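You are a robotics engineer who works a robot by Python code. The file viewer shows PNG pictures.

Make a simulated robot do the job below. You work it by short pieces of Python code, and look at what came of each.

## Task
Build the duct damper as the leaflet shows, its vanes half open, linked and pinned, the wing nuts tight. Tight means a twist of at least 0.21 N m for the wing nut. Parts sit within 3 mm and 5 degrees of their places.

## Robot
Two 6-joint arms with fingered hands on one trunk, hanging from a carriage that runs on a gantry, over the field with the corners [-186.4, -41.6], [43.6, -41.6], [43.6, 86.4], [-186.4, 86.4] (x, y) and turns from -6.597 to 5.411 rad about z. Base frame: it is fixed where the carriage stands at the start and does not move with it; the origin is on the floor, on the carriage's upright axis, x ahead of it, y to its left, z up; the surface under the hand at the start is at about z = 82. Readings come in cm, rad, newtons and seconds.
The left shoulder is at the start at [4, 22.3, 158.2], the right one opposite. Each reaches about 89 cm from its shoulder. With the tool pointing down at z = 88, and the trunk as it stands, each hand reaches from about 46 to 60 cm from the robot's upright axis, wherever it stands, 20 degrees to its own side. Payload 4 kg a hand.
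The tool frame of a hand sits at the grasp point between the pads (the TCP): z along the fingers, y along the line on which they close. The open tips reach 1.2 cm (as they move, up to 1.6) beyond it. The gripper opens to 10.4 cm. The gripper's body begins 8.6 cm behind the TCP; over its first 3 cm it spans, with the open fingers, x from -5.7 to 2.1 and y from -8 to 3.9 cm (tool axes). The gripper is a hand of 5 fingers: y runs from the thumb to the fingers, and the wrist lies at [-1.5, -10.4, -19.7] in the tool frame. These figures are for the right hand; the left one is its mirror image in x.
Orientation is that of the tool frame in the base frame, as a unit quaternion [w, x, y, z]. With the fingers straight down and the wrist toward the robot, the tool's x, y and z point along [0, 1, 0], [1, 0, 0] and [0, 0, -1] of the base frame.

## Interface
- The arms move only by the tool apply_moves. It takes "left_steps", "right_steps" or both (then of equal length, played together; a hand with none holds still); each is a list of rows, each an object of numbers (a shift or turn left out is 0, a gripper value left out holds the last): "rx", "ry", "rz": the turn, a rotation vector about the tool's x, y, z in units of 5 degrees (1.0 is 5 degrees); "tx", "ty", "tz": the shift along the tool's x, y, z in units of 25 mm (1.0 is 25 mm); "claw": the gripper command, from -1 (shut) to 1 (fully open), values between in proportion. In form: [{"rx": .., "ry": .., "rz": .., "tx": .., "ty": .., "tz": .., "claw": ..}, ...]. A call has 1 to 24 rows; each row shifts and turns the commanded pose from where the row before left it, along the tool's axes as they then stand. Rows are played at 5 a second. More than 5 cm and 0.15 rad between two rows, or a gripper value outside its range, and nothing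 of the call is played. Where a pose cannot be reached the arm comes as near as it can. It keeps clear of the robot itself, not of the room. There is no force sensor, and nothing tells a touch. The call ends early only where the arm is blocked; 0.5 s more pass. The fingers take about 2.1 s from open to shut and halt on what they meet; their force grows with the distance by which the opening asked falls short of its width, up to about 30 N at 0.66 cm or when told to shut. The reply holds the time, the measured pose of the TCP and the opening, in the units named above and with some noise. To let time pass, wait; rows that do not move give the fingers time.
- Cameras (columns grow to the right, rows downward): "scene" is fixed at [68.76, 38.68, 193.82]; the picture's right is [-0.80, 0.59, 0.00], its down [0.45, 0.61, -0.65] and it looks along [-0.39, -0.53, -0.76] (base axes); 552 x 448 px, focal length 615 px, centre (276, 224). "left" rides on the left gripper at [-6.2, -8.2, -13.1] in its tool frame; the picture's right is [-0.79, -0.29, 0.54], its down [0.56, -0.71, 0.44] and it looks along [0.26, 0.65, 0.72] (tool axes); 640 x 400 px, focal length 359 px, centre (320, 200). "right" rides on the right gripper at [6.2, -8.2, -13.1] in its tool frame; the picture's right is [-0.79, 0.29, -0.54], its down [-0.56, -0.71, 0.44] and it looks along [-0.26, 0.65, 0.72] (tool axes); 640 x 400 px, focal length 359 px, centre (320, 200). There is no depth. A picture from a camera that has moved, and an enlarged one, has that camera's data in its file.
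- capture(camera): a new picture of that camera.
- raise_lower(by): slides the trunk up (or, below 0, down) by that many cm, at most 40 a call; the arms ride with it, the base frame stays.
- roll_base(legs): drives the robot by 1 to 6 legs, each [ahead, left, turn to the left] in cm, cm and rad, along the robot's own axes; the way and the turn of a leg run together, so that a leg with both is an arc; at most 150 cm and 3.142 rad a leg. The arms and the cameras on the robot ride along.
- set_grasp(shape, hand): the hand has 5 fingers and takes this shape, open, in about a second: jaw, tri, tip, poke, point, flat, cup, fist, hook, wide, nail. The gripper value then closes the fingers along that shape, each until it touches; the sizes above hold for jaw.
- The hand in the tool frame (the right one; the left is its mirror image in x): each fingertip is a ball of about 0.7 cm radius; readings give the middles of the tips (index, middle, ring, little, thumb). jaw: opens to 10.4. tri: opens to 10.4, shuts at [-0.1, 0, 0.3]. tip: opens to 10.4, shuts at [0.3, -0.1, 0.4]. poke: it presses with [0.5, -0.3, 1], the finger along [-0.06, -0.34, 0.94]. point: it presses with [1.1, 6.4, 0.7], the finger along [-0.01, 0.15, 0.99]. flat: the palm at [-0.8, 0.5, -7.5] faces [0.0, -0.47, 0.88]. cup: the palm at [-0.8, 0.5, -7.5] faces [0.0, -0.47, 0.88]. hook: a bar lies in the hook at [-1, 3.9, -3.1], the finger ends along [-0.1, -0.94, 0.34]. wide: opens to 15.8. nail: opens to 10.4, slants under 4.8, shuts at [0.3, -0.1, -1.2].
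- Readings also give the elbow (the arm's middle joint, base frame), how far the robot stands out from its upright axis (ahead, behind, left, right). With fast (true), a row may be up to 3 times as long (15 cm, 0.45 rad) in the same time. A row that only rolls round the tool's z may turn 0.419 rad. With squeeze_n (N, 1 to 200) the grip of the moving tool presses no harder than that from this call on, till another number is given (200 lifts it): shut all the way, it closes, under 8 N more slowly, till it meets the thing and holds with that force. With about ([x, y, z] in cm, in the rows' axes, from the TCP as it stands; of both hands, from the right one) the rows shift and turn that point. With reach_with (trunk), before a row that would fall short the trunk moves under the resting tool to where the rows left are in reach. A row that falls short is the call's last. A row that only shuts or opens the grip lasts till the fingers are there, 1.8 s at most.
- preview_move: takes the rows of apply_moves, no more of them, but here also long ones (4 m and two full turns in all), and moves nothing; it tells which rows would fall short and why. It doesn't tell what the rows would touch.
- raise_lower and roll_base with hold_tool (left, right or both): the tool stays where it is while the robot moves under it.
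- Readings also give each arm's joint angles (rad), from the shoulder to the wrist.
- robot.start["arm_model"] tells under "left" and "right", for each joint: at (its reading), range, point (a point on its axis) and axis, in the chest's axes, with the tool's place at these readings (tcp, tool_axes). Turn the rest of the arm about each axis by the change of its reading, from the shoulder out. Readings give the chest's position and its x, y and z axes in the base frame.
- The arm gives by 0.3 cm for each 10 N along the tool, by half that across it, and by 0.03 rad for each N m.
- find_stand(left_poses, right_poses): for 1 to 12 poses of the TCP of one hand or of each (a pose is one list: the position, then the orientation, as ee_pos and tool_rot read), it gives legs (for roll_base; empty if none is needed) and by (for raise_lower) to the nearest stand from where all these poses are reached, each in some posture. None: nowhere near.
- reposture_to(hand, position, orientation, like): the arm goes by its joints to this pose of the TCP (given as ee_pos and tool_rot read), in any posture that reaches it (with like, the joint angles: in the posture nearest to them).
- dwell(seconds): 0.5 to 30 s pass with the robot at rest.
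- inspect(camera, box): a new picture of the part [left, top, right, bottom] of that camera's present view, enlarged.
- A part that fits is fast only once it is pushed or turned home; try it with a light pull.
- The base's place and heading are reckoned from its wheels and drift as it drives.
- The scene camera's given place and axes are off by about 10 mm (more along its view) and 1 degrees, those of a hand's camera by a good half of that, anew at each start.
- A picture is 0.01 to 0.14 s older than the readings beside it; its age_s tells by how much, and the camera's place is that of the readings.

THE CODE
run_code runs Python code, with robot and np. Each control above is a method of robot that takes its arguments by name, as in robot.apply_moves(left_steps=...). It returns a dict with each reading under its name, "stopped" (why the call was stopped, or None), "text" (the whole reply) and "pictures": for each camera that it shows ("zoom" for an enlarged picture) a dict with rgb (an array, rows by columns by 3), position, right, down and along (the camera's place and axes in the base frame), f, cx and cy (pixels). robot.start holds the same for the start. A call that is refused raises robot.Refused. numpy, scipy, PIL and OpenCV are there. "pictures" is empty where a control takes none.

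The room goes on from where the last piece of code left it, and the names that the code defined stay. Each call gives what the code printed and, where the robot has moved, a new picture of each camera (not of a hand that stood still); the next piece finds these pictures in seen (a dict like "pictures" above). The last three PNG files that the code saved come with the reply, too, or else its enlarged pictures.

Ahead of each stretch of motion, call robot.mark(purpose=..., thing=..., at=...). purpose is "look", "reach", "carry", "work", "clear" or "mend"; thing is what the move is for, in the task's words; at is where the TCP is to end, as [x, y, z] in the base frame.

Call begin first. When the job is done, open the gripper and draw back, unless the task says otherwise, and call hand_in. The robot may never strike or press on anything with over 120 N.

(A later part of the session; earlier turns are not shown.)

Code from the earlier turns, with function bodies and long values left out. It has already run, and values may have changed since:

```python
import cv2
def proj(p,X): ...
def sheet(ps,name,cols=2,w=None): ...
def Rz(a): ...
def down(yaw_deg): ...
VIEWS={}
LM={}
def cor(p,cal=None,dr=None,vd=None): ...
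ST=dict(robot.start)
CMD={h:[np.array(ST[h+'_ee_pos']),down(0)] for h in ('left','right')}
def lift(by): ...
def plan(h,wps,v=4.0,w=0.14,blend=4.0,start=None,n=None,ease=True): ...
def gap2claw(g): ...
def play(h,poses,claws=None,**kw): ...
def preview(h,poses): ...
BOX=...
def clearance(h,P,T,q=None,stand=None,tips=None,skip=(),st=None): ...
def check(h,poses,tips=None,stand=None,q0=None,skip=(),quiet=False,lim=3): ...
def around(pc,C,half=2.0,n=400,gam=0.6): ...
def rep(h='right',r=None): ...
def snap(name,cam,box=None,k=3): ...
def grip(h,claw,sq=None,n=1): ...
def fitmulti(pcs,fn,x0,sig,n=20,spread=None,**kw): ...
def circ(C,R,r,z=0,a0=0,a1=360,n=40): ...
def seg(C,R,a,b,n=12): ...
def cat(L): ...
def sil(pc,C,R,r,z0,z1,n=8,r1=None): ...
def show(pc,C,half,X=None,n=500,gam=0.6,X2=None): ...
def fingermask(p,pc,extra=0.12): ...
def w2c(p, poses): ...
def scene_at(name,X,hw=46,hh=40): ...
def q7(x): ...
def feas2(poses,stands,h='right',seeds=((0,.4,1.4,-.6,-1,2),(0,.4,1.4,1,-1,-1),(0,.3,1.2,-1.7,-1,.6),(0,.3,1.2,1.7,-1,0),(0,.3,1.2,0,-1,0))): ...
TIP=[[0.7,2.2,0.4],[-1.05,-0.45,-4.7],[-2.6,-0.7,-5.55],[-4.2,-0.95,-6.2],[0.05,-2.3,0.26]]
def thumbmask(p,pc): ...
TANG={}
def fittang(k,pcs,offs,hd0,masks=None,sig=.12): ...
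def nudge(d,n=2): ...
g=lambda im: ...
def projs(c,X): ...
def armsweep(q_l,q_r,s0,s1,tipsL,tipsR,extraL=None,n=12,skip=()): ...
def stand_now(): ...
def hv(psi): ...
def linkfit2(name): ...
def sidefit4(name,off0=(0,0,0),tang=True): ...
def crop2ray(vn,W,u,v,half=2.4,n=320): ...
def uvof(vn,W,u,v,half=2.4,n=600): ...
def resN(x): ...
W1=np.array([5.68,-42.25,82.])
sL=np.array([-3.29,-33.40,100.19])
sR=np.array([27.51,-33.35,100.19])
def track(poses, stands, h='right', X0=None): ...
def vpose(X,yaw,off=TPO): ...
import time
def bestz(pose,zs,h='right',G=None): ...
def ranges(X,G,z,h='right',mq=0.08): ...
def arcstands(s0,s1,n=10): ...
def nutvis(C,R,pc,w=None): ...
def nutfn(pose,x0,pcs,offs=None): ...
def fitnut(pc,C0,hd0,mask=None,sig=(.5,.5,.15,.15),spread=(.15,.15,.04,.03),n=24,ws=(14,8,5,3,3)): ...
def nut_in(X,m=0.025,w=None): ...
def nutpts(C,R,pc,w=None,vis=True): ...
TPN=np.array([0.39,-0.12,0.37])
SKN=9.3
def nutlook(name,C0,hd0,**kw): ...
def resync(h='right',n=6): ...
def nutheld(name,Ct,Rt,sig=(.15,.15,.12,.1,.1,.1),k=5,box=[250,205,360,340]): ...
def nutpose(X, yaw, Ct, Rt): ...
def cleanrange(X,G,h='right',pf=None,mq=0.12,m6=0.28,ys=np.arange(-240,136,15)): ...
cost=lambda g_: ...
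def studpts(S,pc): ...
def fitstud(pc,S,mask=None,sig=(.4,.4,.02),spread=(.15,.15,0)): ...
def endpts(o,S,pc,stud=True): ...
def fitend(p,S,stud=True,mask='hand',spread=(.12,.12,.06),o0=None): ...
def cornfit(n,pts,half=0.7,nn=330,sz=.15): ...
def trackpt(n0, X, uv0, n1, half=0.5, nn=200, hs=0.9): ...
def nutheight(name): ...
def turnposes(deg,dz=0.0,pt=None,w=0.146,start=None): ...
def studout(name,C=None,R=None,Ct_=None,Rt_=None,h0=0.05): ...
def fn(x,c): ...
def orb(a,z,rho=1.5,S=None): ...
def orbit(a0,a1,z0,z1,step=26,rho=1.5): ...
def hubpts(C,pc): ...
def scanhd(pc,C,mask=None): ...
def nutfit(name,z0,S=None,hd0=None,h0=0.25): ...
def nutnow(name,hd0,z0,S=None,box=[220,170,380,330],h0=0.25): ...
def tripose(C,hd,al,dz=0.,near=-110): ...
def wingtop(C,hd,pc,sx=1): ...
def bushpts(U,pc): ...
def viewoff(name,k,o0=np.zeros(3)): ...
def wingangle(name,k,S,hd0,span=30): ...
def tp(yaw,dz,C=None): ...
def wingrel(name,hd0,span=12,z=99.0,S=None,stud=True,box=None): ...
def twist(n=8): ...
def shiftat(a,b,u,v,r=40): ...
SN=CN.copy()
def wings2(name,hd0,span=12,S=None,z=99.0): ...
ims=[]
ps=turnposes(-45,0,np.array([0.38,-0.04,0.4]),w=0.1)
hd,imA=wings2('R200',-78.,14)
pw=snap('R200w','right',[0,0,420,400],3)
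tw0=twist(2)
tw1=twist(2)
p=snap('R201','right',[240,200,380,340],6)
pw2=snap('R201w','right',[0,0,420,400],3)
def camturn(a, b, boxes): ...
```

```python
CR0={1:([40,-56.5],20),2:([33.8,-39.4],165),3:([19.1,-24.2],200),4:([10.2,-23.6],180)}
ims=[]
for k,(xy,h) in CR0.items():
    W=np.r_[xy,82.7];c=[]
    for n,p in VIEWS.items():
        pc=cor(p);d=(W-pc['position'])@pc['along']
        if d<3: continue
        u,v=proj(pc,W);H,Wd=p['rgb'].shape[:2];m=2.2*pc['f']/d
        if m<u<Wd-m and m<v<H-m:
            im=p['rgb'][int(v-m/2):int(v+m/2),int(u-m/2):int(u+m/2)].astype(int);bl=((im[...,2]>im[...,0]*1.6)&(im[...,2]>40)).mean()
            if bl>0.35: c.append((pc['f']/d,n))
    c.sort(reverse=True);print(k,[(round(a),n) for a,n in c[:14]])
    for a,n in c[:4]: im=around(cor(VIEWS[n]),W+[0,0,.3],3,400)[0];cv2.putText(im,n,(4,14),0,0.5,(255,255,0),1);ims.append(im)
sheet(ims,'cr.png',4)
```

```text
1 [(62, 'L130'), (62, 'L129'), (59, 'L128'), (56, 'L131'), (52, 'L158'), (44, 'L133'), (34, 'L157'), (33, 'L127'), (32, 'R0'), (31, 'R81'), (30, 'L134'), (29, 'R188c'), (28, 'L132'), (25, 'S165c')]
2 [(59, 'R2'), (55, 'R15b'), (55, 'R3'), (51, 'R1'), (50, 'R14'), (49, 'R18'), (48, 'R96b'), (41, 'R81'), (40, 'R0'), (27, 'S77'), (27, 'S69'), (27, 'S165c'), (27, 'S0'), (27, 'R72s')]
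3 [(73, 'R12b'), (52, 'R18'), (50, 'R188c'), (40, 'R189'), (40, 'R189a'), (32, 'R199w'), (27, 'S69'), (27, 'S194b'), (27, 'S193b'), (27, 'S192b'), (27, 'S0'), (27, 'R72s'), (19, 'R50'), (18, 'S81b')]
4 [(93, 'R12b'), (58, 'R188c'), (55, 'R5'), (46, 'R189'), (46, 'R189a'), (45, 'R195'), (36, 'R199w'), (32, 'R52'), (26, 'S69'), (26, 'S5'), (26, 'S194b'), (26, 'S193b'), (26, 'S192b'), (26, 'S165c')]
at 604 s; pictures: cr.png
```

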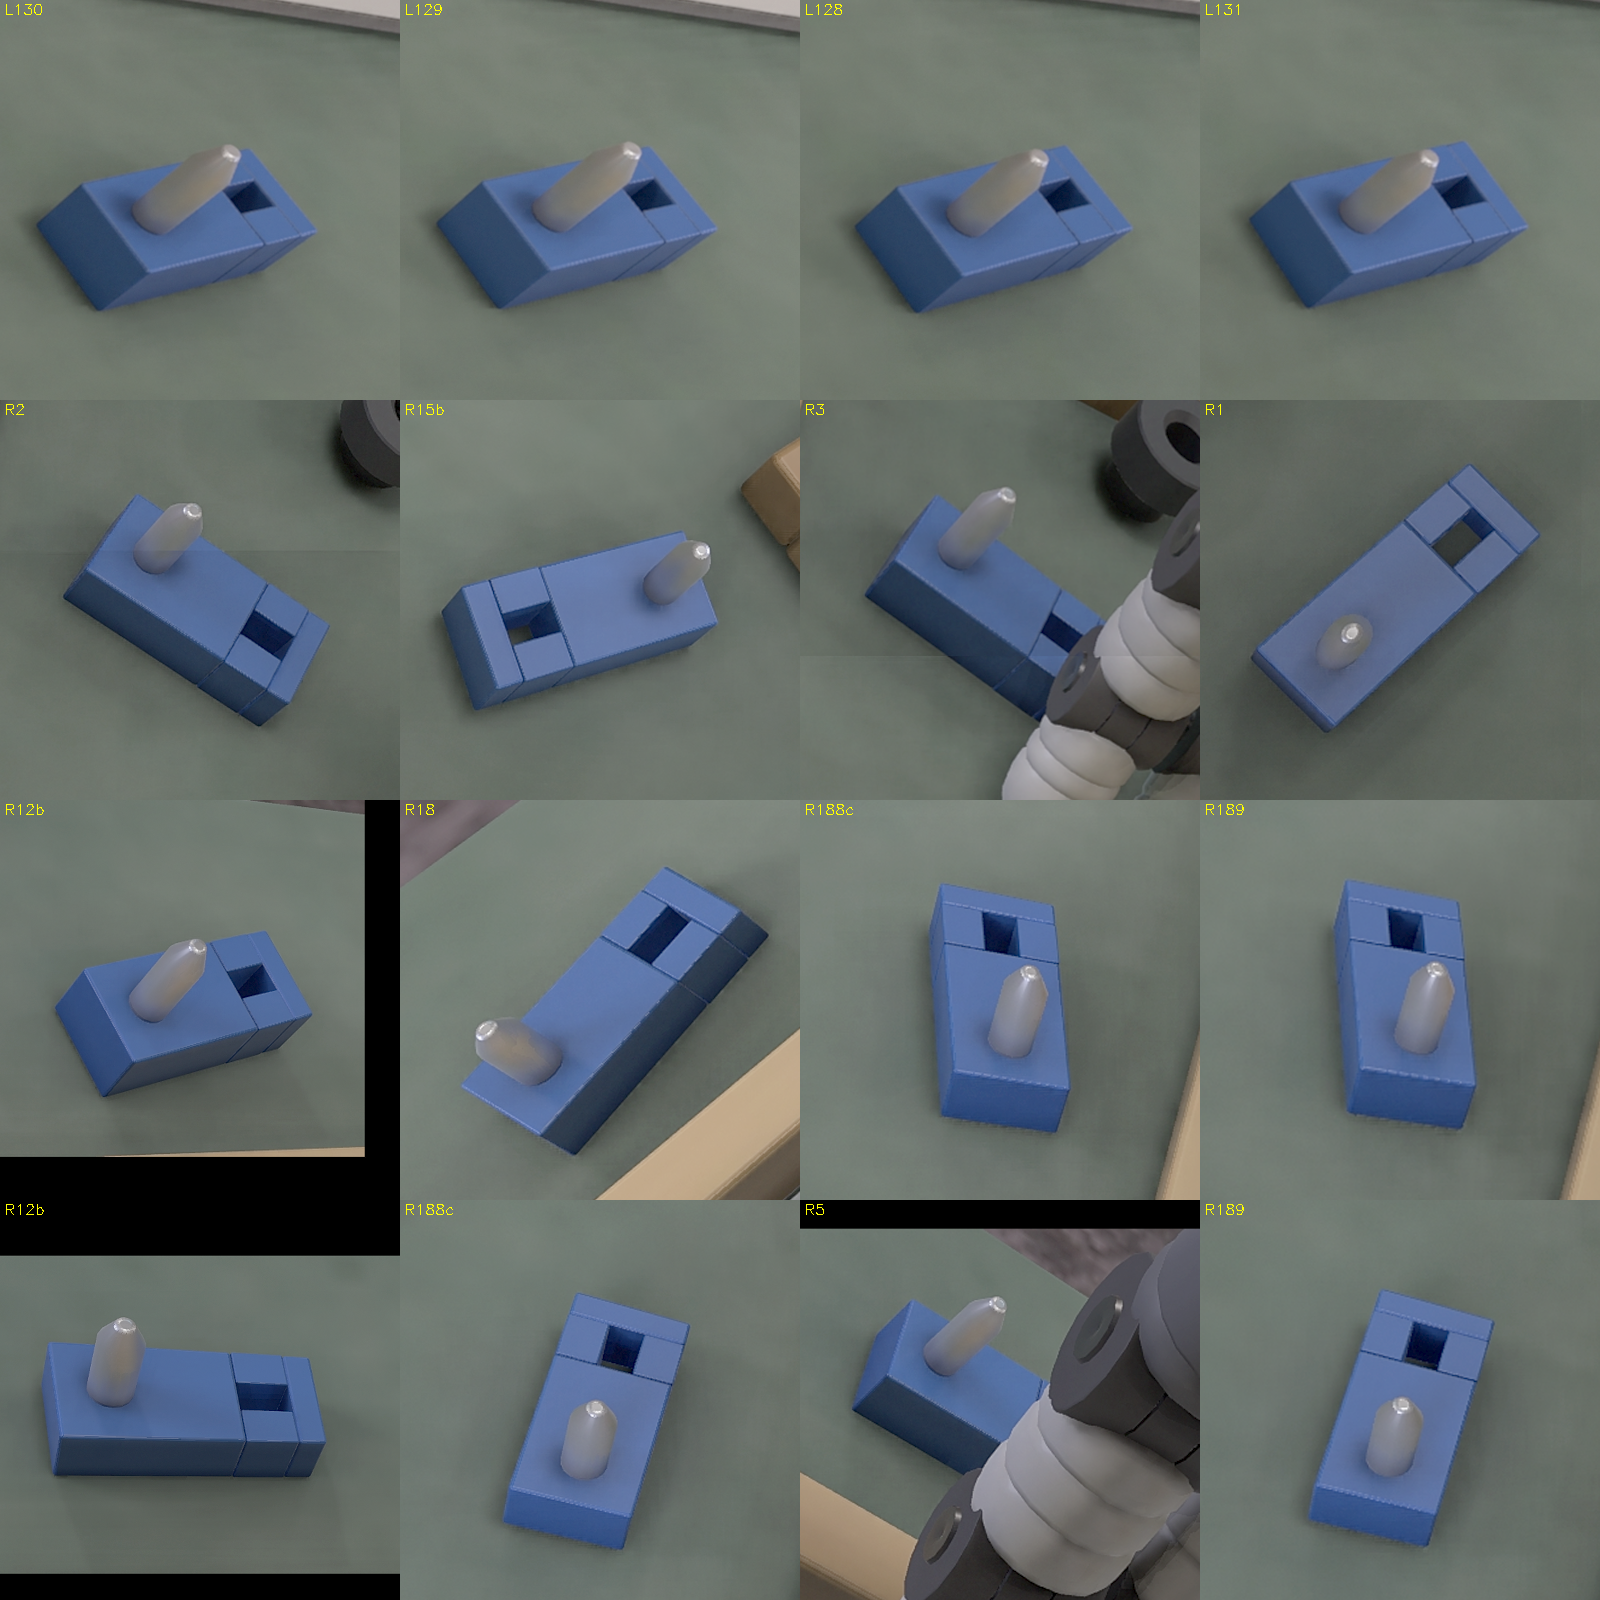

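```python
CK=dict(a=0.75,b=2.85,w=0.75,h=1.0,sx=0.36,sy=0.24,e=2.1,rp=0.3,zc=2.1,zt=2.6,rt=0.12)
def crankpts(C,R,pc,m=None,d=None):
    m=m or CK;d=R.T@(pc['position']-C) if d is None else d;a,b_,w,h=m['a'],m['b'],m['w'],m['h'];L=[]
    for s_ in (-1,1):
        L+=[seg(C,R,[-a,s_*w,h],[b_,s_*w,h],16),seg(C,R,[-m['sx'],s_*m['sy'],h],[m['sx'],s_*m['sy'],h],5),seg(C,R,[s_*m['sx'],-w,h],[s_*m['sx'],w,h],9)]
        if s_*d[1]>w: L+=[seg(C,R,[-a,s_*w,0],[b_,s_*w,0],16)]+[seg(C,R,[x_,s_*w,0],[x_,s_*w,h],5) for x_ in (-a,b_)]
    for x_,s_ in ((-a,-1),(b_,1)):
        L.append(seg(C,R,[x_,-w,h],[x_,w,h],8))
        if s_*(d[0]-x_)>0: L+=[seg(C,R,[x_,-w,0],[x_,w,0],8)]+[seg(C,R,[x_,y_*w,0],[x_,y_*w,h],5) for y_ in (-1,1) if y_*d[1]<=w]
    Pn=C+R[:,0]*m['e'];az=np.degrees(np.arctan2(d[1],d[0]-m['e']))
    L+=sil(pc,Pn,R,m['rp'],h+.05,m['zc'],7)+[circ(Pn,R,m['rp'],h,az-80,az+80,9),circ(Pn,R,m['rt'],m['zt'],az+90,az+270,7)]+sil(pc,Pn,R,m['rp'],m['zc'],m['zt'],3,m['rt'])
    return cat(L)
def fitcrank(pc,C0,hd0,mask=None,sig=(.6,.6,.03,.3),spread=(.3,.3,0,.08),n=60,ws=(20,12,7,4,3)):
    d0=Rz(np.radians(hd0)).T@(pc['position']-C0);fn=lambda x,c:crankpts(C0+x[:3],Rz(np.radians(hd0)+x[3]),c,d=d0)
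    x,q,sd=fitmulti([pc],fn,np.zeros(4),sig,n=n,spread=spread,masks=[mask],gmin=0.008,ws=ws);C=C0+x[:3];hd=hd0+np.degrees(x[3])
    print('crank q %.2f'%q,C,'hd %.1f'%hd);return C,hd,show(pc,C+Rz(np.radians(hd))@[1,0,1],2.8,fn(x,pc)[0],400)
vs=[];ims=[]
for k,n in ((1,'L130'),(1,'S165c'),(2,'R2'),(2,'R15b'),(2,'R1'),(2,'S165c'),(3,'R12b'),(3,'R18'),(3,'R188c'),(4,'R12b'),(4,'R188c'),(4,'S165c')):
    xy,h=CR0[k];C,hd,im=fitcrank(cor(VIEWS[n]),np.r_[xy,82.]-hv(np.radians(h))*1.05,h);vs.append((k,n,C,hd));ims.append(im)
sheet(ims,'cr.png',4)
```

```text
crank q 0.62 [ 39.07 -56.67  82.  ] hd 18.7
crank q 0.91 [ 39.12 -56.84  82.  ] hd 18.7
crank q 0.54 [ 34.96 -39.6   82.01] hd 163.0
crank q 0.64 [ 34.87 -39.66  82.01] hd 163.1
crank q 0.67 [ 34.94 -39.66  82.  ] hd 163.2
crank q 0.81 [ 34.9  -39.72  82.  ] hd 161.4
crank q 0.70 [ 20.18 -23.83  82.01] hd 193.8
crank q 0.63 [ 20.18 -23.93  81.99] hd 195.1
crank q 0.72 [ 20.39 -23.9   82.01] hd 196.7
crank q 0.56 [ 11.16 -23.53  82.01] hd 181.0
crank q 0.73 [ 11.2  -23.65  82.  ] hd 180.5
crank q 0.82 [ 11.15 -23.62  82.  ] hd 180.3
at 604 s; pictures: cr.png
```

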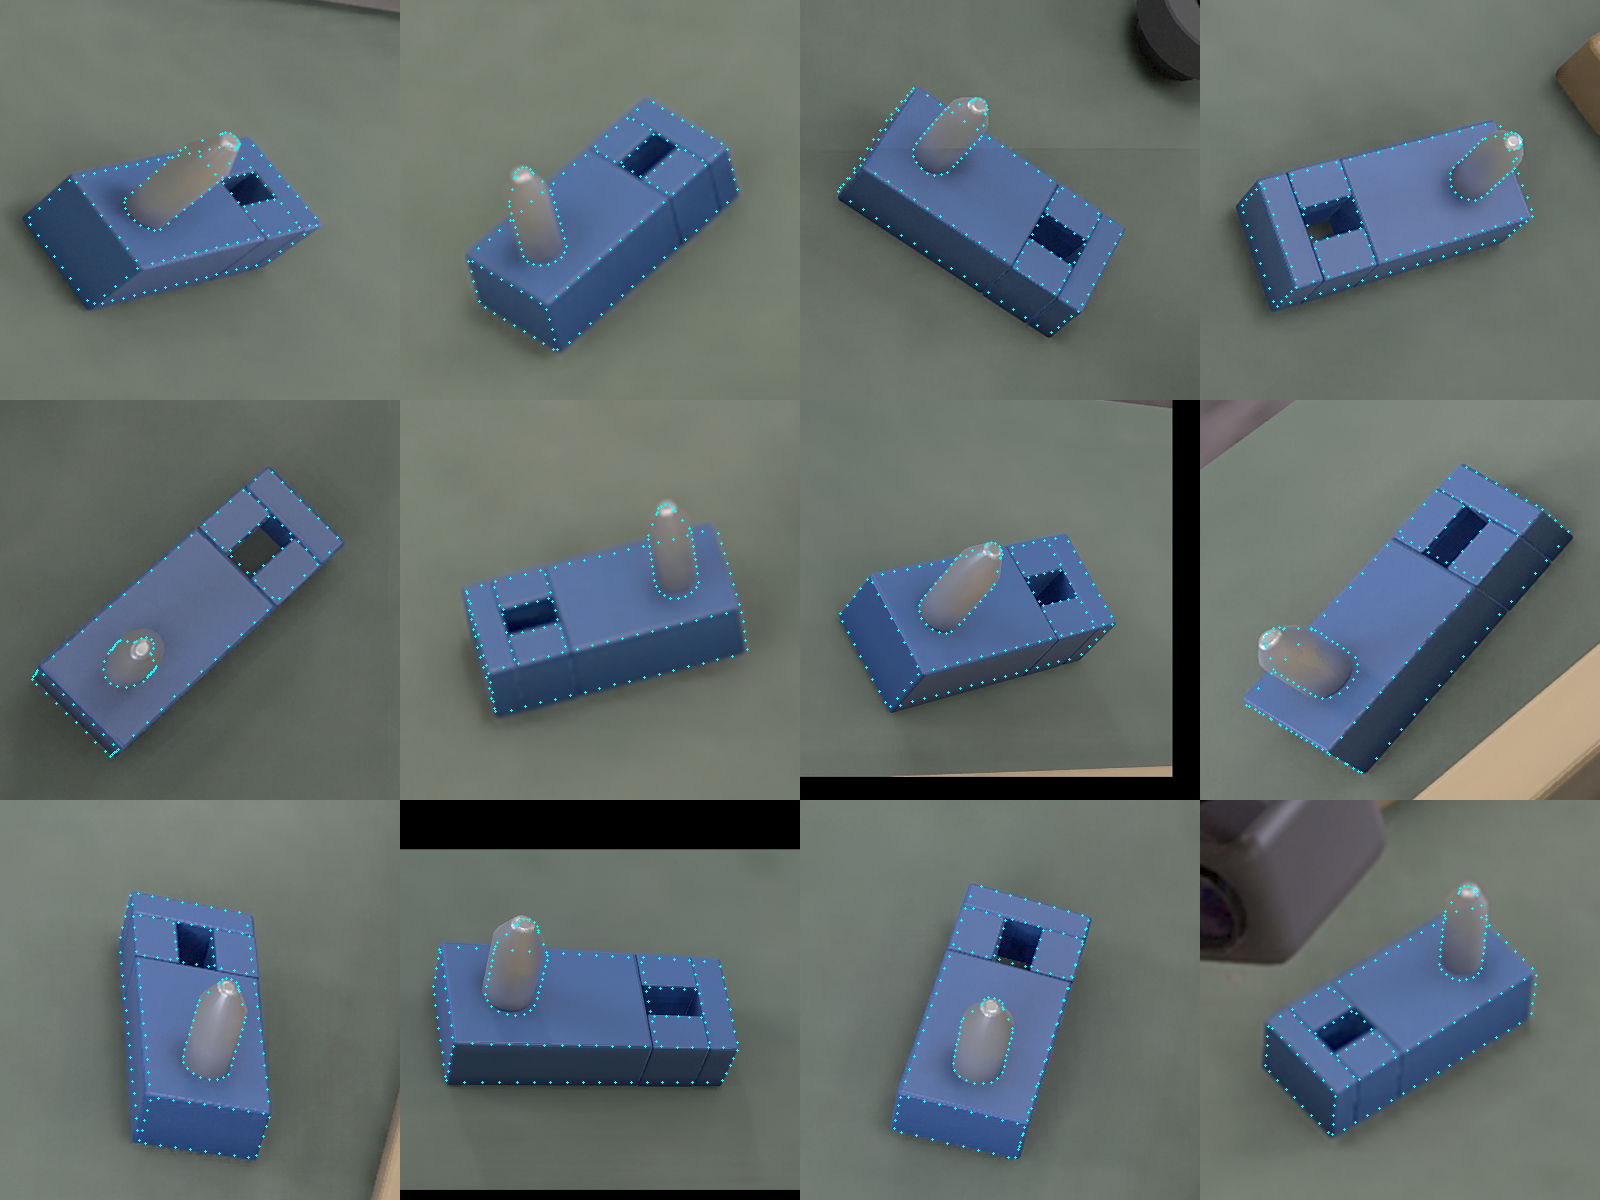

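```python
keys=list(CK);vv=[v for v in vs if v[1][0]=='R'];pcs=[cor(VIEWS[v[1]]) for v in vv];D0=[Rz(np.radians(v[3])).T@(c['position']-v[2]) for v,c in zip(vv,pcs)];nk=len(keys)
def fn(x,c):
    i=[j for j,a in enumerate(pcs) if a is c][0];m={k:CK[k]+x[j] for j,k in enumerate(keys)};y=x[nk+4*i:nk+4+4*i]
    return crankpts(vv[i][2]+y[:3],Rz(np.radians(vv[i][3])+y[3]),c,m,D0[i])
x,q,sd=fitmulti(pcs,fn,np.zeros(nk+4*len(vv)),[.1]*nk+[.2,.2,.04,.05]*len(vv),n=8,spread=[.025]*nk+[.01,.01,.01,.005]*len(vv),gmin=0.008,ws=(6,4,3,2.5))
CK2={k:round(float(CK[k]+x[j]),3) for j,k in enumerate(keys)};print(q,CK2)
for i,v in enumerate(vv): print(v[0],v[1],v[2]+x[nk+4*i:nk+3+4*i],round(v[3]+np.degrees(x[nk+3+4*i]),1))
sheet([show(c,v[2]+Rz(np.radians(v[3]))@[1,0,1],2.6,fn(x,c)[0],400) for c,v in zip(pcs,vv)],'cr.png',4)
# tang headings now
for k,n in ((4,'R201w'),(3,'R201w'),(3,'R188c'),(2,'R188c'),(2,'R199w'),(1,'S194b'),(2,'S194b')):
    pc=cor(VIEWS[n]);o=viewoff(n,k);old=TANG[k];fittang(k,[pc],[o],old[1]);TANG[k]=old
```

```text
0.928390901432182 {'a': 0.781, 'b': 2.8, 'w': 0.788, 'h': 1.075, 'sx': 0.371, 'sy': 0.245, 'e': 2.104, 'rp': 0.297, 'zc': 2.329, 'zt': 2.658, 'rt': 0.131}
2 R2 [ 34.92 -39.64  82.01] 163.0
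2 R15b [ 34.92 -39.65  82.01] 163.0
2 R1 [ 34.91 -39.66  81.99] 163.1
3 R12b [ 20.13 -23.87  82.  ] 194.0
3 R18 [ 20.15 -23.99  82.  ] 194.2
3 R188c [ 20.32 -23.94  82.  ] 195.6
4 R12b [ 11.11 -23.55  82.02] 180.5
4 R188c [ 11.14 -23.64  81.99] 180.9
bush q 0.86 [-0.01 -0.1   0.  ]
tang 4 q 0.67 [-0.05  0.03] hd 26.8 [0.01 0.01]
bush q 0.76 [ 0.04 -0.02  0.  ]
tang 3 q 0.63 [-0.06  0.02] hd 24.6 [0.01 0.01]
bush q 0.72 [ 0.01 -0.01  0.  ]
tang 3 q 0.62 [0.03 0.01] hd 27.4 [0.01 0.01]
bush q 0.72 [-0.04  0.05 -0.  ]
tang 2 q 0.59 [ 0.07 -0.  ] hd 58.6 [0.02 0.01]
bush q 0.78 [ 0.06 -0.03  0.  ]
tang 2 q 0.44 [ 0.09 -0.05] hd 65.0 [0.03 0.02]
bush q 0.96 [ 0.07  0.06 -0.  ]
tang 1 q 0.78 [0.03 0.02] hd 62.7 [0.02 0.03]
bush q 0.94 [ 0.06  0.04 -0.  ]
tang 2 q 0.73 [-0.  0.] hd 64.9 [0.02 0.03]
at 604 s; pictures: cr.png
```

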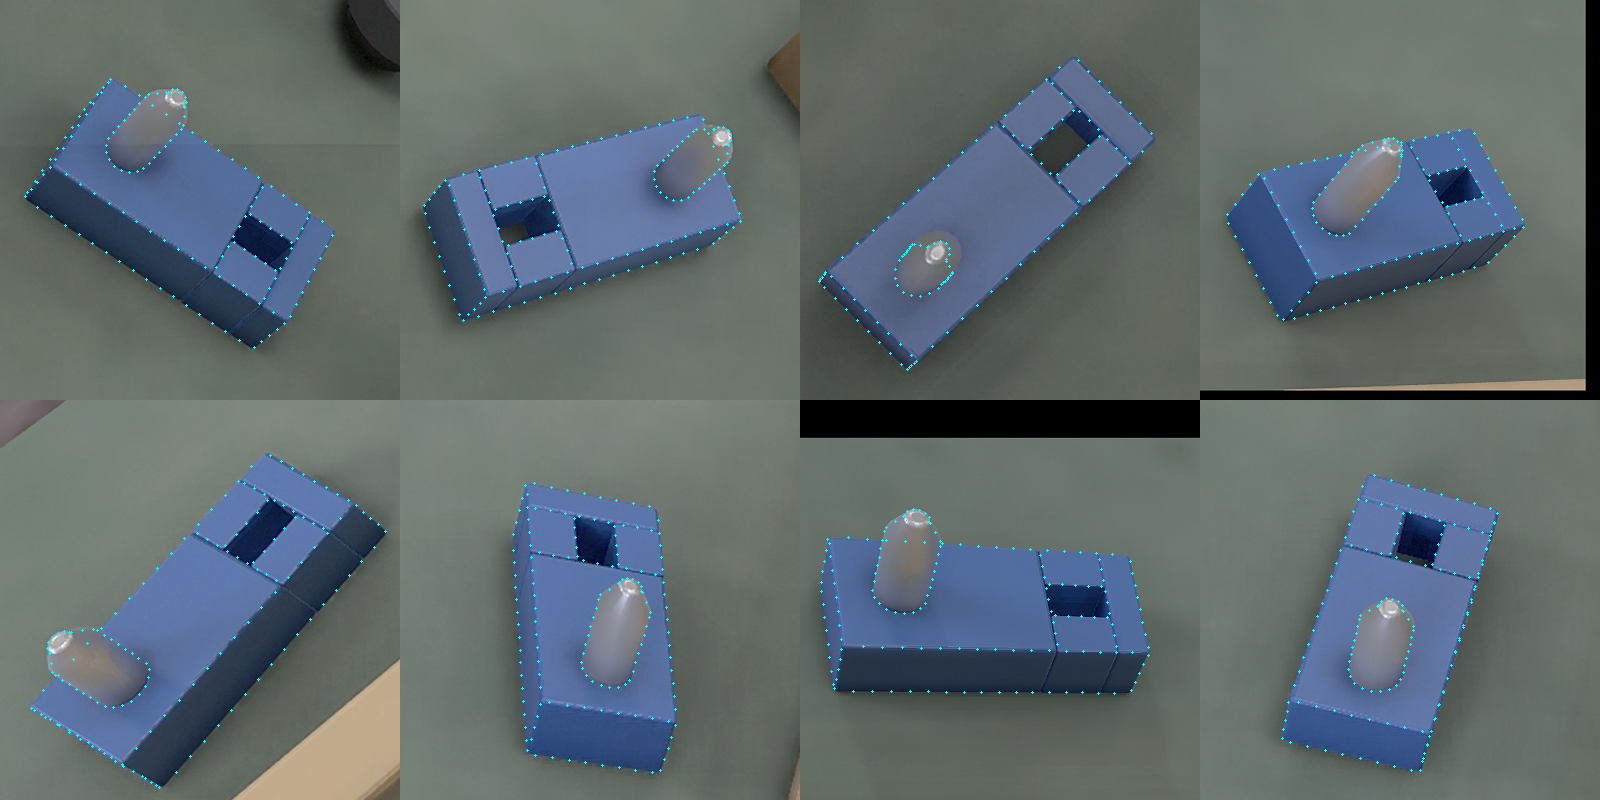

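```python
CK.update(CK2)
CR={1:(np.array([39.1,-56.75,82.]),18.7),2:(np.array([34.92,-39.65,82.]),163.),3:(np.array([20.17,-23.92,82.]),194.3),4:(np.array([11.13,-23.6,82.]),180.6)}
NPK=np.array([0.36,-0.1,-1.25]);SKC=13.
def crankgrip(C,hd,typ,gx=1.2,gz=0.7):
    T=down(hd+(-90 if typ=='A' else 90)-SKC);return np.array(C,float)+Rz(np.radians(hd))@[gx,0,gz]-T@NPK,T
def seqq(poses,G,zs,h='right',m6=0.25):
    R_=[]
    for z in zs:
        Q,X=track(poses,[g_+(z,) for g_ in G],h);R_.append(np.minimum(Q,-X[:,:,4]-m6+0.12).min(1))
    R_=np.array(R_);return R_.max(0),np.array(zs)[R_.argmax(0)]
U={k:np.r_[LM['u%d'%k][:2],99.98] for k in (1,2,3,4)}
G=[(x,y,hd) for x in np.arange(4,44,4.) for y in np.arange(14,33,3.) for hd in np.arange(-1.2,-0.45,0.1)]
t0=time.time();T_={}
T_['W1']=seqq([vpose(W1+[0,0,1.25],34.5)],G,(138,144,150))
T_['sR']=seqq([vpose(sR,y) for y in np.arange(35,-181,-15)],G,(154,158,162))
T_['c3']=seqq([crankgrip(*CR[3],'B')],G,(138,144,150));T_['c4']=seqq([crankgrip(*CR[4],'B')],G,(138,144,150))
for k in (3,4): T_['t%d'%k]=seqq([crankgrip(U[k],h,'B') for h in np.arange(206,80,-15.5)],G,(154,158,162))
sc=np.min([v[0] for v in T_.values()],0);print(time.time()-t0)
for i in np.argsort(-sc)[:20]: print(np.round(G[i],1),{k:(round(float(v[0][i]),2),int(v[1][i])) for k,v in T_.items()})
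```

```text
9.628101348876953
[16.  26.  -0.6] {'W1': (0.41, 138), 'sR': (0.23, 162), 'c3': (0.32, 138), 'c4': (0.46, 138), 't3': (0.18, 162), 't4': (0.23, 162)}
[12.  26.  -0.6] {'W1': (0.47, 138), 'sR': (0.19, 158), 'c3': (0.24, 138), 'c4': (0.36, 138), 't3': (0.18, 162), 't4': (0.2, 162)}
[24.  23.  -0.7] {'W1': (0.49, 138), 'sR': (0.21, 162), 'c3': (0.35, 138), 'c4': (0.44, 144), 't3': (0.19, 162), 't4': (0.17, 158)}
[20.  26.  -0.6] {'W1': (0.28, 138), 'sR': (0.29, 162), 'c3': (0.42, 138), 'c4': (0.48, 144), 't3': (0.2, 162), 't4': (0.17, 158)}
[20.  23.  -0.6] {'W1': (0.62, 138), 'sR': (0.24, 162), 'c3': (0.33, 138), 'c4': (0.41, 144), 't3': (0.17, 162), 't4': (0.18, 162)}
[ 4.  26.  -0.5] {'W1': (0.57, 138), 'sR': (0.18, 154), 'c3': (0.19, 138), 'c4': (0.28, 138), 't3': (0.17, 162), 't4': (0.16, 162)}
[ 8.  26.  -0.5] {'W1': (0.56, 138), 'sR': (0.24, 158), 'c3': (0.26, 138), 'c4': (0.36, 138), 't3': (0.16, 162), 't4': (0.16, 162)}
[20.  23.  -0.7] {'W1': (0.52, 138), 'sR': (0.16, 158), 'c3': (0.25, 138), 'c4': (0.41, 138), 't3': (0.16, 162), 't4': (0.22, 162)}
[ 8.  26.  -0.6] {'W1': (0.48, 138), 'sR': (0.15, 154), 'c3': (0.17, 150), 'c4': (0.27, 138), 't3': (0.19, 162), 't4': (0.18, 162)}
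[16.  26.  -0.7] {'W1': (0.27, 138), 'sR': (0.15, 158), 'c3': (0.23, 138), 'c4': (0.37, 138), 't3': (0.21, 162), 't4': (0.22, 162)}
[24.  20.  -0.7] {'W1': (0.64, 138), 'sR': (0.16, 162), 'c3': (0.27, 138), 'c4': (0.38, 144), 't3': (0.16, 162), 't4': (0.15, 158)}
[12.  26.  -0.5] {'W1': (0.52, 138), 'sR': (0.28, 162), 'c3': (0.33, 138), 'c4': (0.45, 138), 't3': (0.16, 162), 't4': (0.15, 162)}
[28.  20.  -0.8] {'W1': (0.48, 138), 'sR': (0.14, 162), 'c3': (0.31, 138), 'c4': (0.43, 144), 't3': (0.19, 162), 't4': (0.14, 158)}
[16.  23.  -0.6] {'W1': (0.66, 138), 'sR': (0.19, 162), 'c3': (0.24, 138), 'c4': (0.38, 138), 't3': (0.14, 162), 't4': (0.19, 162)}
[16.  26.  -0.5] {'W1': (0.45, 138), 'sR': (0.29, 162), 'c3': (0.42, 138), 'c4': (0.46, 144), 't3': (0.16, 162), 't4': (0.14, 162)}
[28.  23.  -0.8] {'W1': (0.19, 138), 'sR': (0.19, 158), 'c3': (0.38, 138), 'c4': (0.48, 144), 't3': (0.22, 162), 't4': (0.14, 158)}
[24.  23.  -0.8] {'W1': (0.39, 138), 'sR': (0.13, 162), 'c3': (0.26, 138), 'c4': (0.45, 138), 't3': (0.2, 162), 't4': (0.22, 162)}
[20.  20.  -0.6] {'W1': (0.81, 138), 'sR': (0.19, 162), 'c3': (0.24, 138), 'c4': (0.34, 144), 't3': (0.14, 162), 't4': (0.13, 162)}
[12.  23.  -0.6] {'W1': (0.65, 138), 'sR': (0.15, 162), 'c3': (0.17, 150), 'c4': (0.28, 138), 't3': (0.13, 162), 't4': (0.16, 162)}
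[28.  14.  -0.7] {'W1': (0.72, 144), 'sR': (0.11, 162), 'c3': (0.21, 150), 'c4': (0.32, 150), 't3': (0.17, 162), 't4': (0.12, 162)}
at 604 s; pictures: none, as the robot has not moved
```

```python
s=stand_now();BOX['nutL']=([-4.1,-35.0,98.9],[-2.4,-31.7,100.75]);BOX.pop('W1',None)
Pg,Tg=vpose(np.array([5.68,-42.2,83.25]),44.0-SKN,TPN)
for base in ((s[0],s[1],s[2]),(19,25,-0.62)):
  for z in (132,136,140,144,148):
    st=base+(z,);Q,X=feas2([(Pg,Tg),(Pg+[0,0,5],Tg),(Pg+[0,0,4+162-z],Tg)],[st]);print(np.round(st,1),Q[0,:2].round(2),X[0,0].round(2),clearance('right',Pg,Tg,q7(X[0,0]),st,TIP,skip=('table',))[:3])
```

```text
[  9.9  24.   -0.8 132. ] [0.34 0.3 ] [ 0.39  0.7   1.11  1.28 -1.67 -1.65] [(0.4, 'nest', 'tip0'), (2.3, 'nutL', 'fore'), (2.5, 'apron', 'tip0')]
[  9.9  24.   -0.8 136. ] [0.39 0.33] [ 0.45  0.63  0.92  1.19 -1.62 -1.79] [(0.4, 'nest', 'tip0'), (2.5, 'apron', 'tip0'), (2.9, 'rail', 'f0')]
[  9.9  24.   -0.8 140. ] [0.21 0.37] [ 0.61  0.57  0.56  1.08 -1.53 -2.  ] [(0.4, 'nest', 'tip0'), (2.5, 'apron', 'tip0'), (2.9, 'rail', 'f0')]
[  9.9  24.   -0.8 144. ] [-9.    0.34] [ 0.74  0.51  0.25  1.01 -1.44 -2.18] [(0.4, 'nest', 'tip0'), (2.5, 'apron', 'tip0'), (2.9, 'rail', 'f0')]
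[  9.9  24.   -0.8 148. ] [-9. -9.] [ 0.75  0.48  0.15  1.   -1.36 -2.26] [(0.4, 'nest', 'tip0'), (2.5, 'apron', 'tip0'), (2.9, 'rail', 'f0')]
[ 19.   25.   -0.6 132. ] [0.63 0.67] [-0.15  1.15  1.11  1.92 -1.37 -1.85] [(0.4, 'nest', 'tip0'), (2.5, 'apron', 'tip0'), (2.9, 'rail', 'f0')]
[ 19.   25.   -0.6 136. ] [0.56 0.65] [ 0.    1.01  0.93  1.74 -1.44 -1.93] [(0.4, 'nest', 'tip0'), (2.5, 'apron', 'tip0'), (2.9, 'rail', 'f0')]
[ 19.   25.   -0.6 140. ] [0.27 0.58] [ 0.24  0.89  0.62  1.53 -1.5  -2.11] [(0.4, 'nest', 'tip0'), (2.5, 'apron', 'tip0'), (2.9, 'rail', 'f0')]
[ 19.   25.   -0.6 144. ] [-9.    0.38] [ 0.25  0.81  0.56  1.49 -1.49 -2.16] [(0.4, 'nest', 'tip0'), (2.5, 'apron', 'tip0'), (2.9, 'rail', 'f0')]
[ 19.   25.   -0.6 148. ] [-9. -9.] [ 0.23  0.76  0.56  1.48 -1.45 -2.19] [(0.4, 'nest', 'tip0'), (2.5, 'apron', 'tip0'), (2.9, 'rail', 'f0')]
at 604 s; pictures: none, as the robot has not moved
```

```python
resync('right')
robot.mark(purpose='reach',thing='second wing nut',at=[5.9,-42.4,83.6])
s=stand_now();dz=s[3]-138.5;Yp=44.0-SKN
Ph=Pg+[-0.5,-0.9,3.6];P0,T0=CMD['right'];y0=np.degrees(np.arctan2(T0[1,1],T0[0,1]));Pt=Ph+[0,0,dz]
wp=[(P0+[0,0,2.0],T0)]+[((P0+[0,0,4])*(1-s_)+Pt*s_,down(y0+(Yp-y0)*s_)) for s_ in np.linspace(0.06,1,9)]
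ps=plan('right',wp,v=2.0,w=0.146,blend=1.0);q1=check('right',ps,ST['right_fingertips']);print(preview('right',ps)[:30])
ql=np.array(ST['left_joint angles']);print(armsweep(ql,q1,s,(s[0],s[1],s[2],138.5),ST['left_fingertips'],ST['right_fingertips']))
```

```text
resync [-0.04 -0.15 -0.05] [-0.3  -0.14  0.31] sd [0.02 0.   0.01]
rows 16 ikerr 0.01 maxdq 0.26 qend [ 0.48  0.65  0.    0.9   1.19 -1.64 -1.8 ] min|q6| 0.57 margin 0.37(j6) [(0.5, 'nutL', 'tip4', 0), (1.7, 'toprail', 'tip0', 0), (2.0, 'postL', 'tip0', 0), (2.0, 'studL', 'tip4', 0), (2.5, 'bush4', 'tip0', 0)]
every row is in reach
right fi
[(3.0, 'nest', 'right', 'tip0', np.float64(1.0)), (3.3, 'toprail', 'right', 'f0', np.float64(0.7)), (3.4, 'toprail', 'right', 'f0', np.float64(0.6))]
at 604 s; pictures: scene
```

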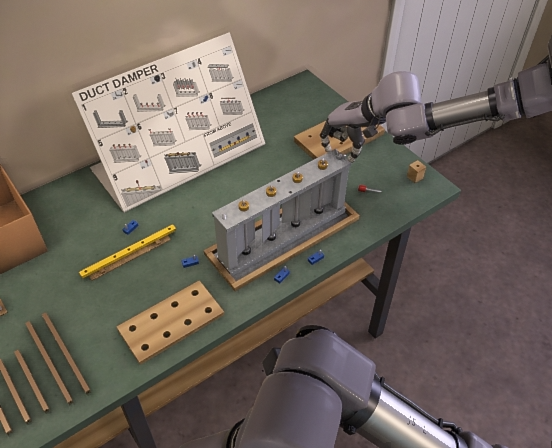

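```python
play('right',ps,[None]*4+[gap2claw(3.75)]*(len(ps)-4),squeeze_n=8)
pt=snap('R202t','right',[0,0,420,400],4)
lift(-dz);rep();print(ST['right_fingertips'])
p=snap('R202','right',[150,150,380,380],4);pc=cor(p)
C,hd,im=fitnut(pc,np.array([5.68,-42.2,82.]),44.,mask=fingermask(p,pc),sig=(.5,.5,.05,.1),ws=(20,12,7,4,3))
im2=g(p['rgb']).copy()
for u,v in projs(pc,np.c_[np.linspace(2,12,30),np.full(30,-39.5),np.full(30,83.5)]): cv2.circle(im2,(int(u),int(v)),2,(255,0,0),-1)
sheet([im2,im],'R202.png')
```

```text
right t 611.4 P [  5.74 -43.42  87.22] dP [ 0.24 -0.06  0.  ] dR [ 0.35 -0.01 -0.19] gap 3.75 q [ 0.52  0.64  0.    0.84  1.17 -1.64 -1.82]
[[0.81, 2.5, 0.34], [-1.06, -0.36, -4.75], [-2.61, -0.67, -5.57], [-4.21, -0.96, -6.22], [-0.03, -2.68, 0.32]]
nut q 0.81 [  5.84 -42.32  81.99] hd 43.9 [0.02 0.   0.04]
at 611 s; pictures: scene, right, left, R202.png
```

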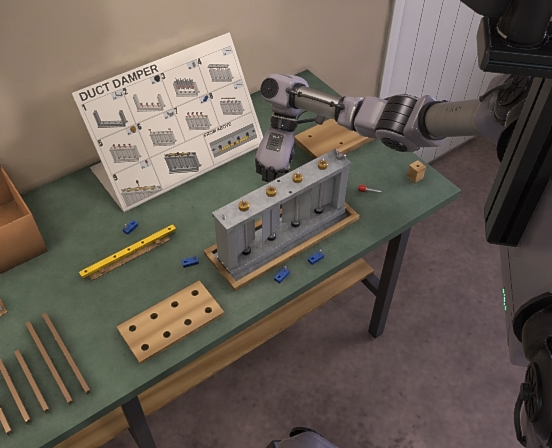

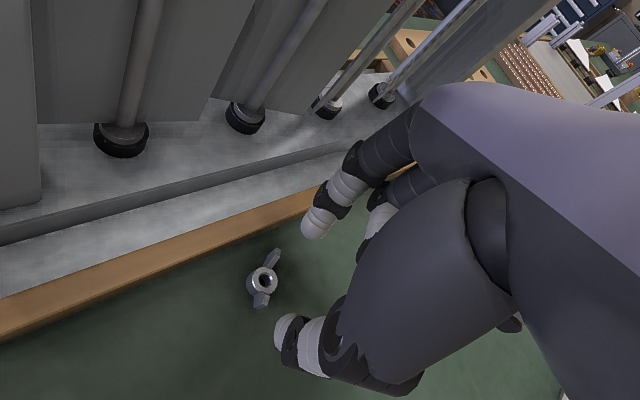

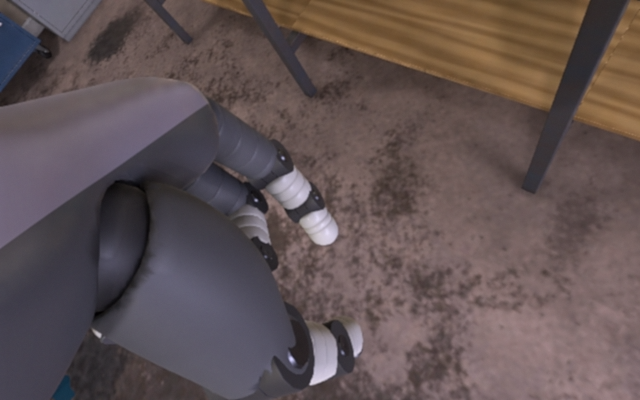

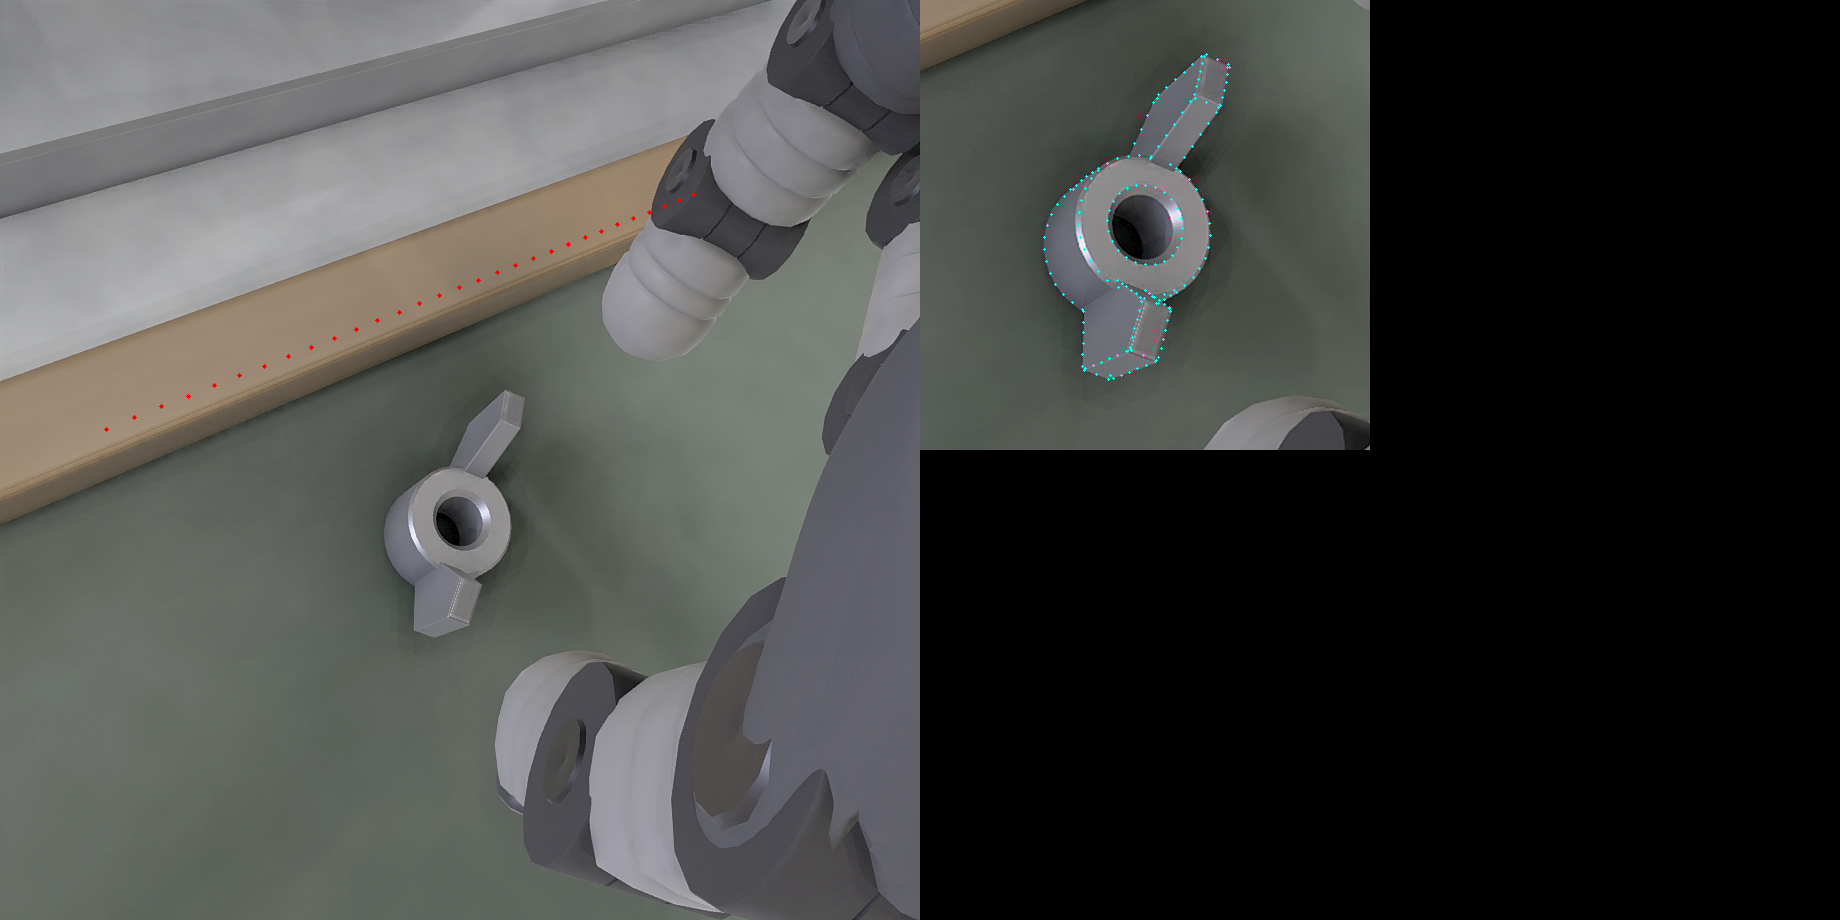

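```python
W1v=C.copy();TPN=np.array([0.39,-0.09,0.33]);u_=hv(np.radians(43.9))
Pg,Tg=vpose(W1v+[0,0,1.32]-u_*0.13,43.9-9.2,TPN)
ps=plan('right',w2c(p,[(Pg+[0,0,2.0]-u_*.15,Tg),(Pg+[0,0,1.15],Tg)]),v=1.2);play('right',ps);rep()
p,C,hd,im=nutlook('R203',W1v,43.9,sig=(.3,.3,.03,.05));sheet([g(p['rgb']),im],'R203.png')
```

```text
right t 612.6 P [  6.03 -42.55  84.63] dP [ 0.22  0.03 -0.15] dR [ 0.32 -0.16 -0.13] gap 3.75 q [ 0.51  0.61  0.    0.8   1.15 -1.59 -1.86]
nut q 0.72 [  5.76 -42.3   81.98] hd 44.0 [0.02 0.   0.03]
tips in nut frame [[2.59, 0.01, 2.31], [-2.66, 0.01, 2.32]]
at 613 s; pictures: scene, right, R203.png
```

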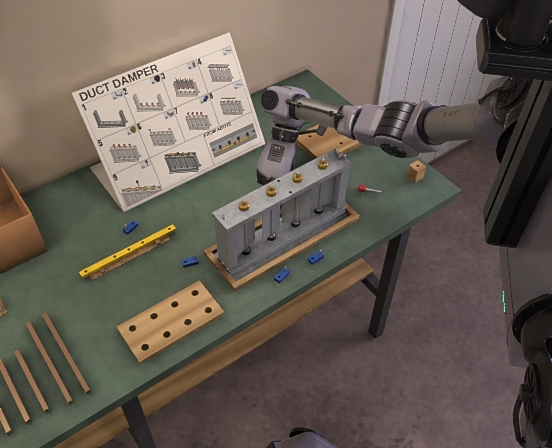

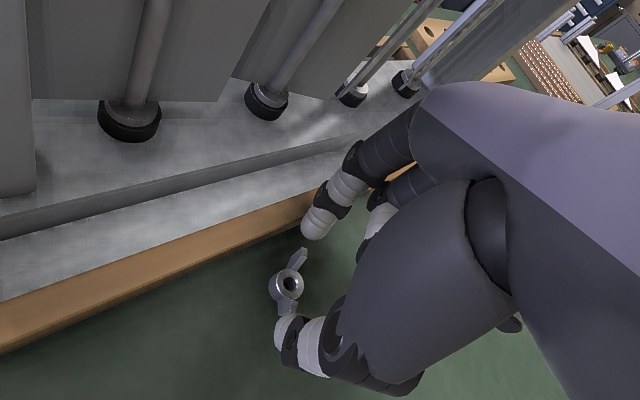

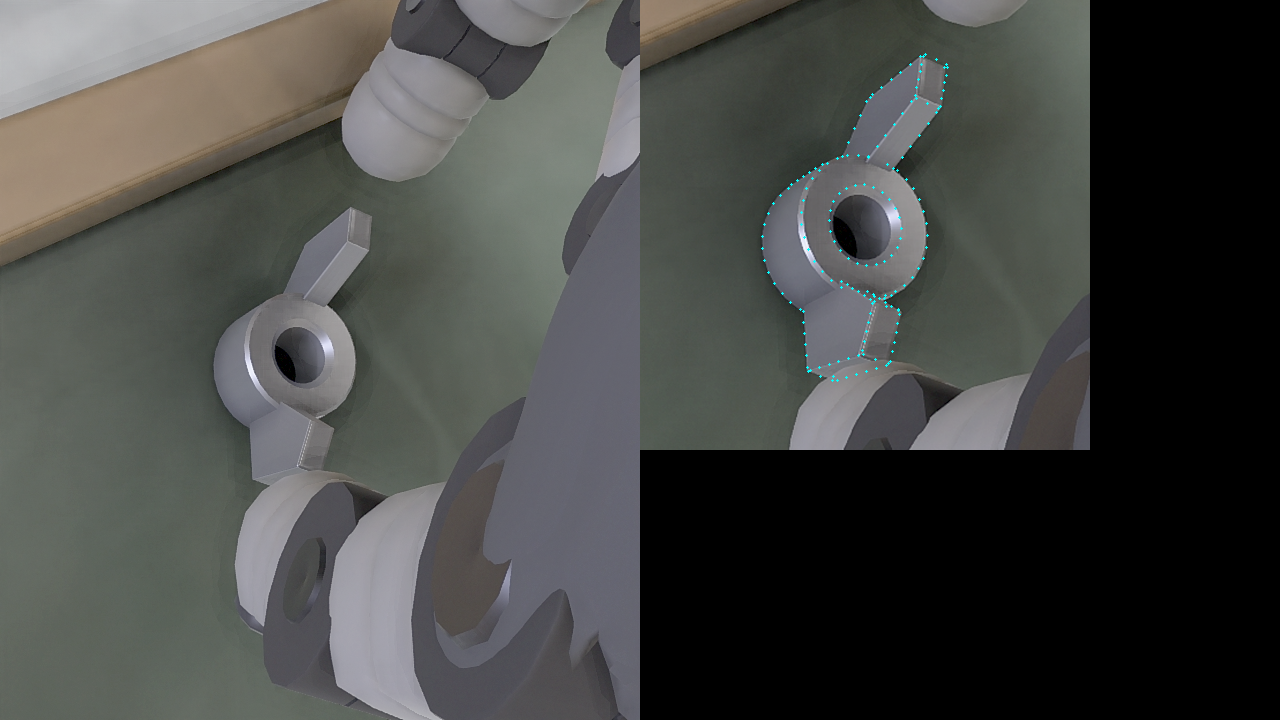

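```python
d=-u_*0.12;nudge([d[0],d[1],-1.0],3);rep();print(ST['right_fingertips'])
p,C,hd,im=nutlook('R204',C,44.0,sig=(.3,.3,.03,.05));sheet([g(p['rgb']),im],'R204.png')
```

```text
right t 613.4 P [  5.83 -42.64  83.78] dP [ 0.11  0.02 -0.  ] dR [ 0.39 -0.11 -0.21] gap 3.73 q [ 0.56  0.59  0.    0.69  1.12 -1.57 -1.92]
[[0.81, 2.5, 0.34], [-1.06, -0.36, -4.75], [-2.61, -0.67, -5.57], [-4.21, -0.96, -6.22], [-0.03, -2.68, 0.32]]
nut q 0.75 [  5.79 -42.26  82.02] hd 44.0 [0.02 0.   0.03]
tips in nut frame [[2.34, 0.07, 1.42], [-2.91, 0.08, 1.43]]
at 613 s; pictures: scene, right, R204.png
```

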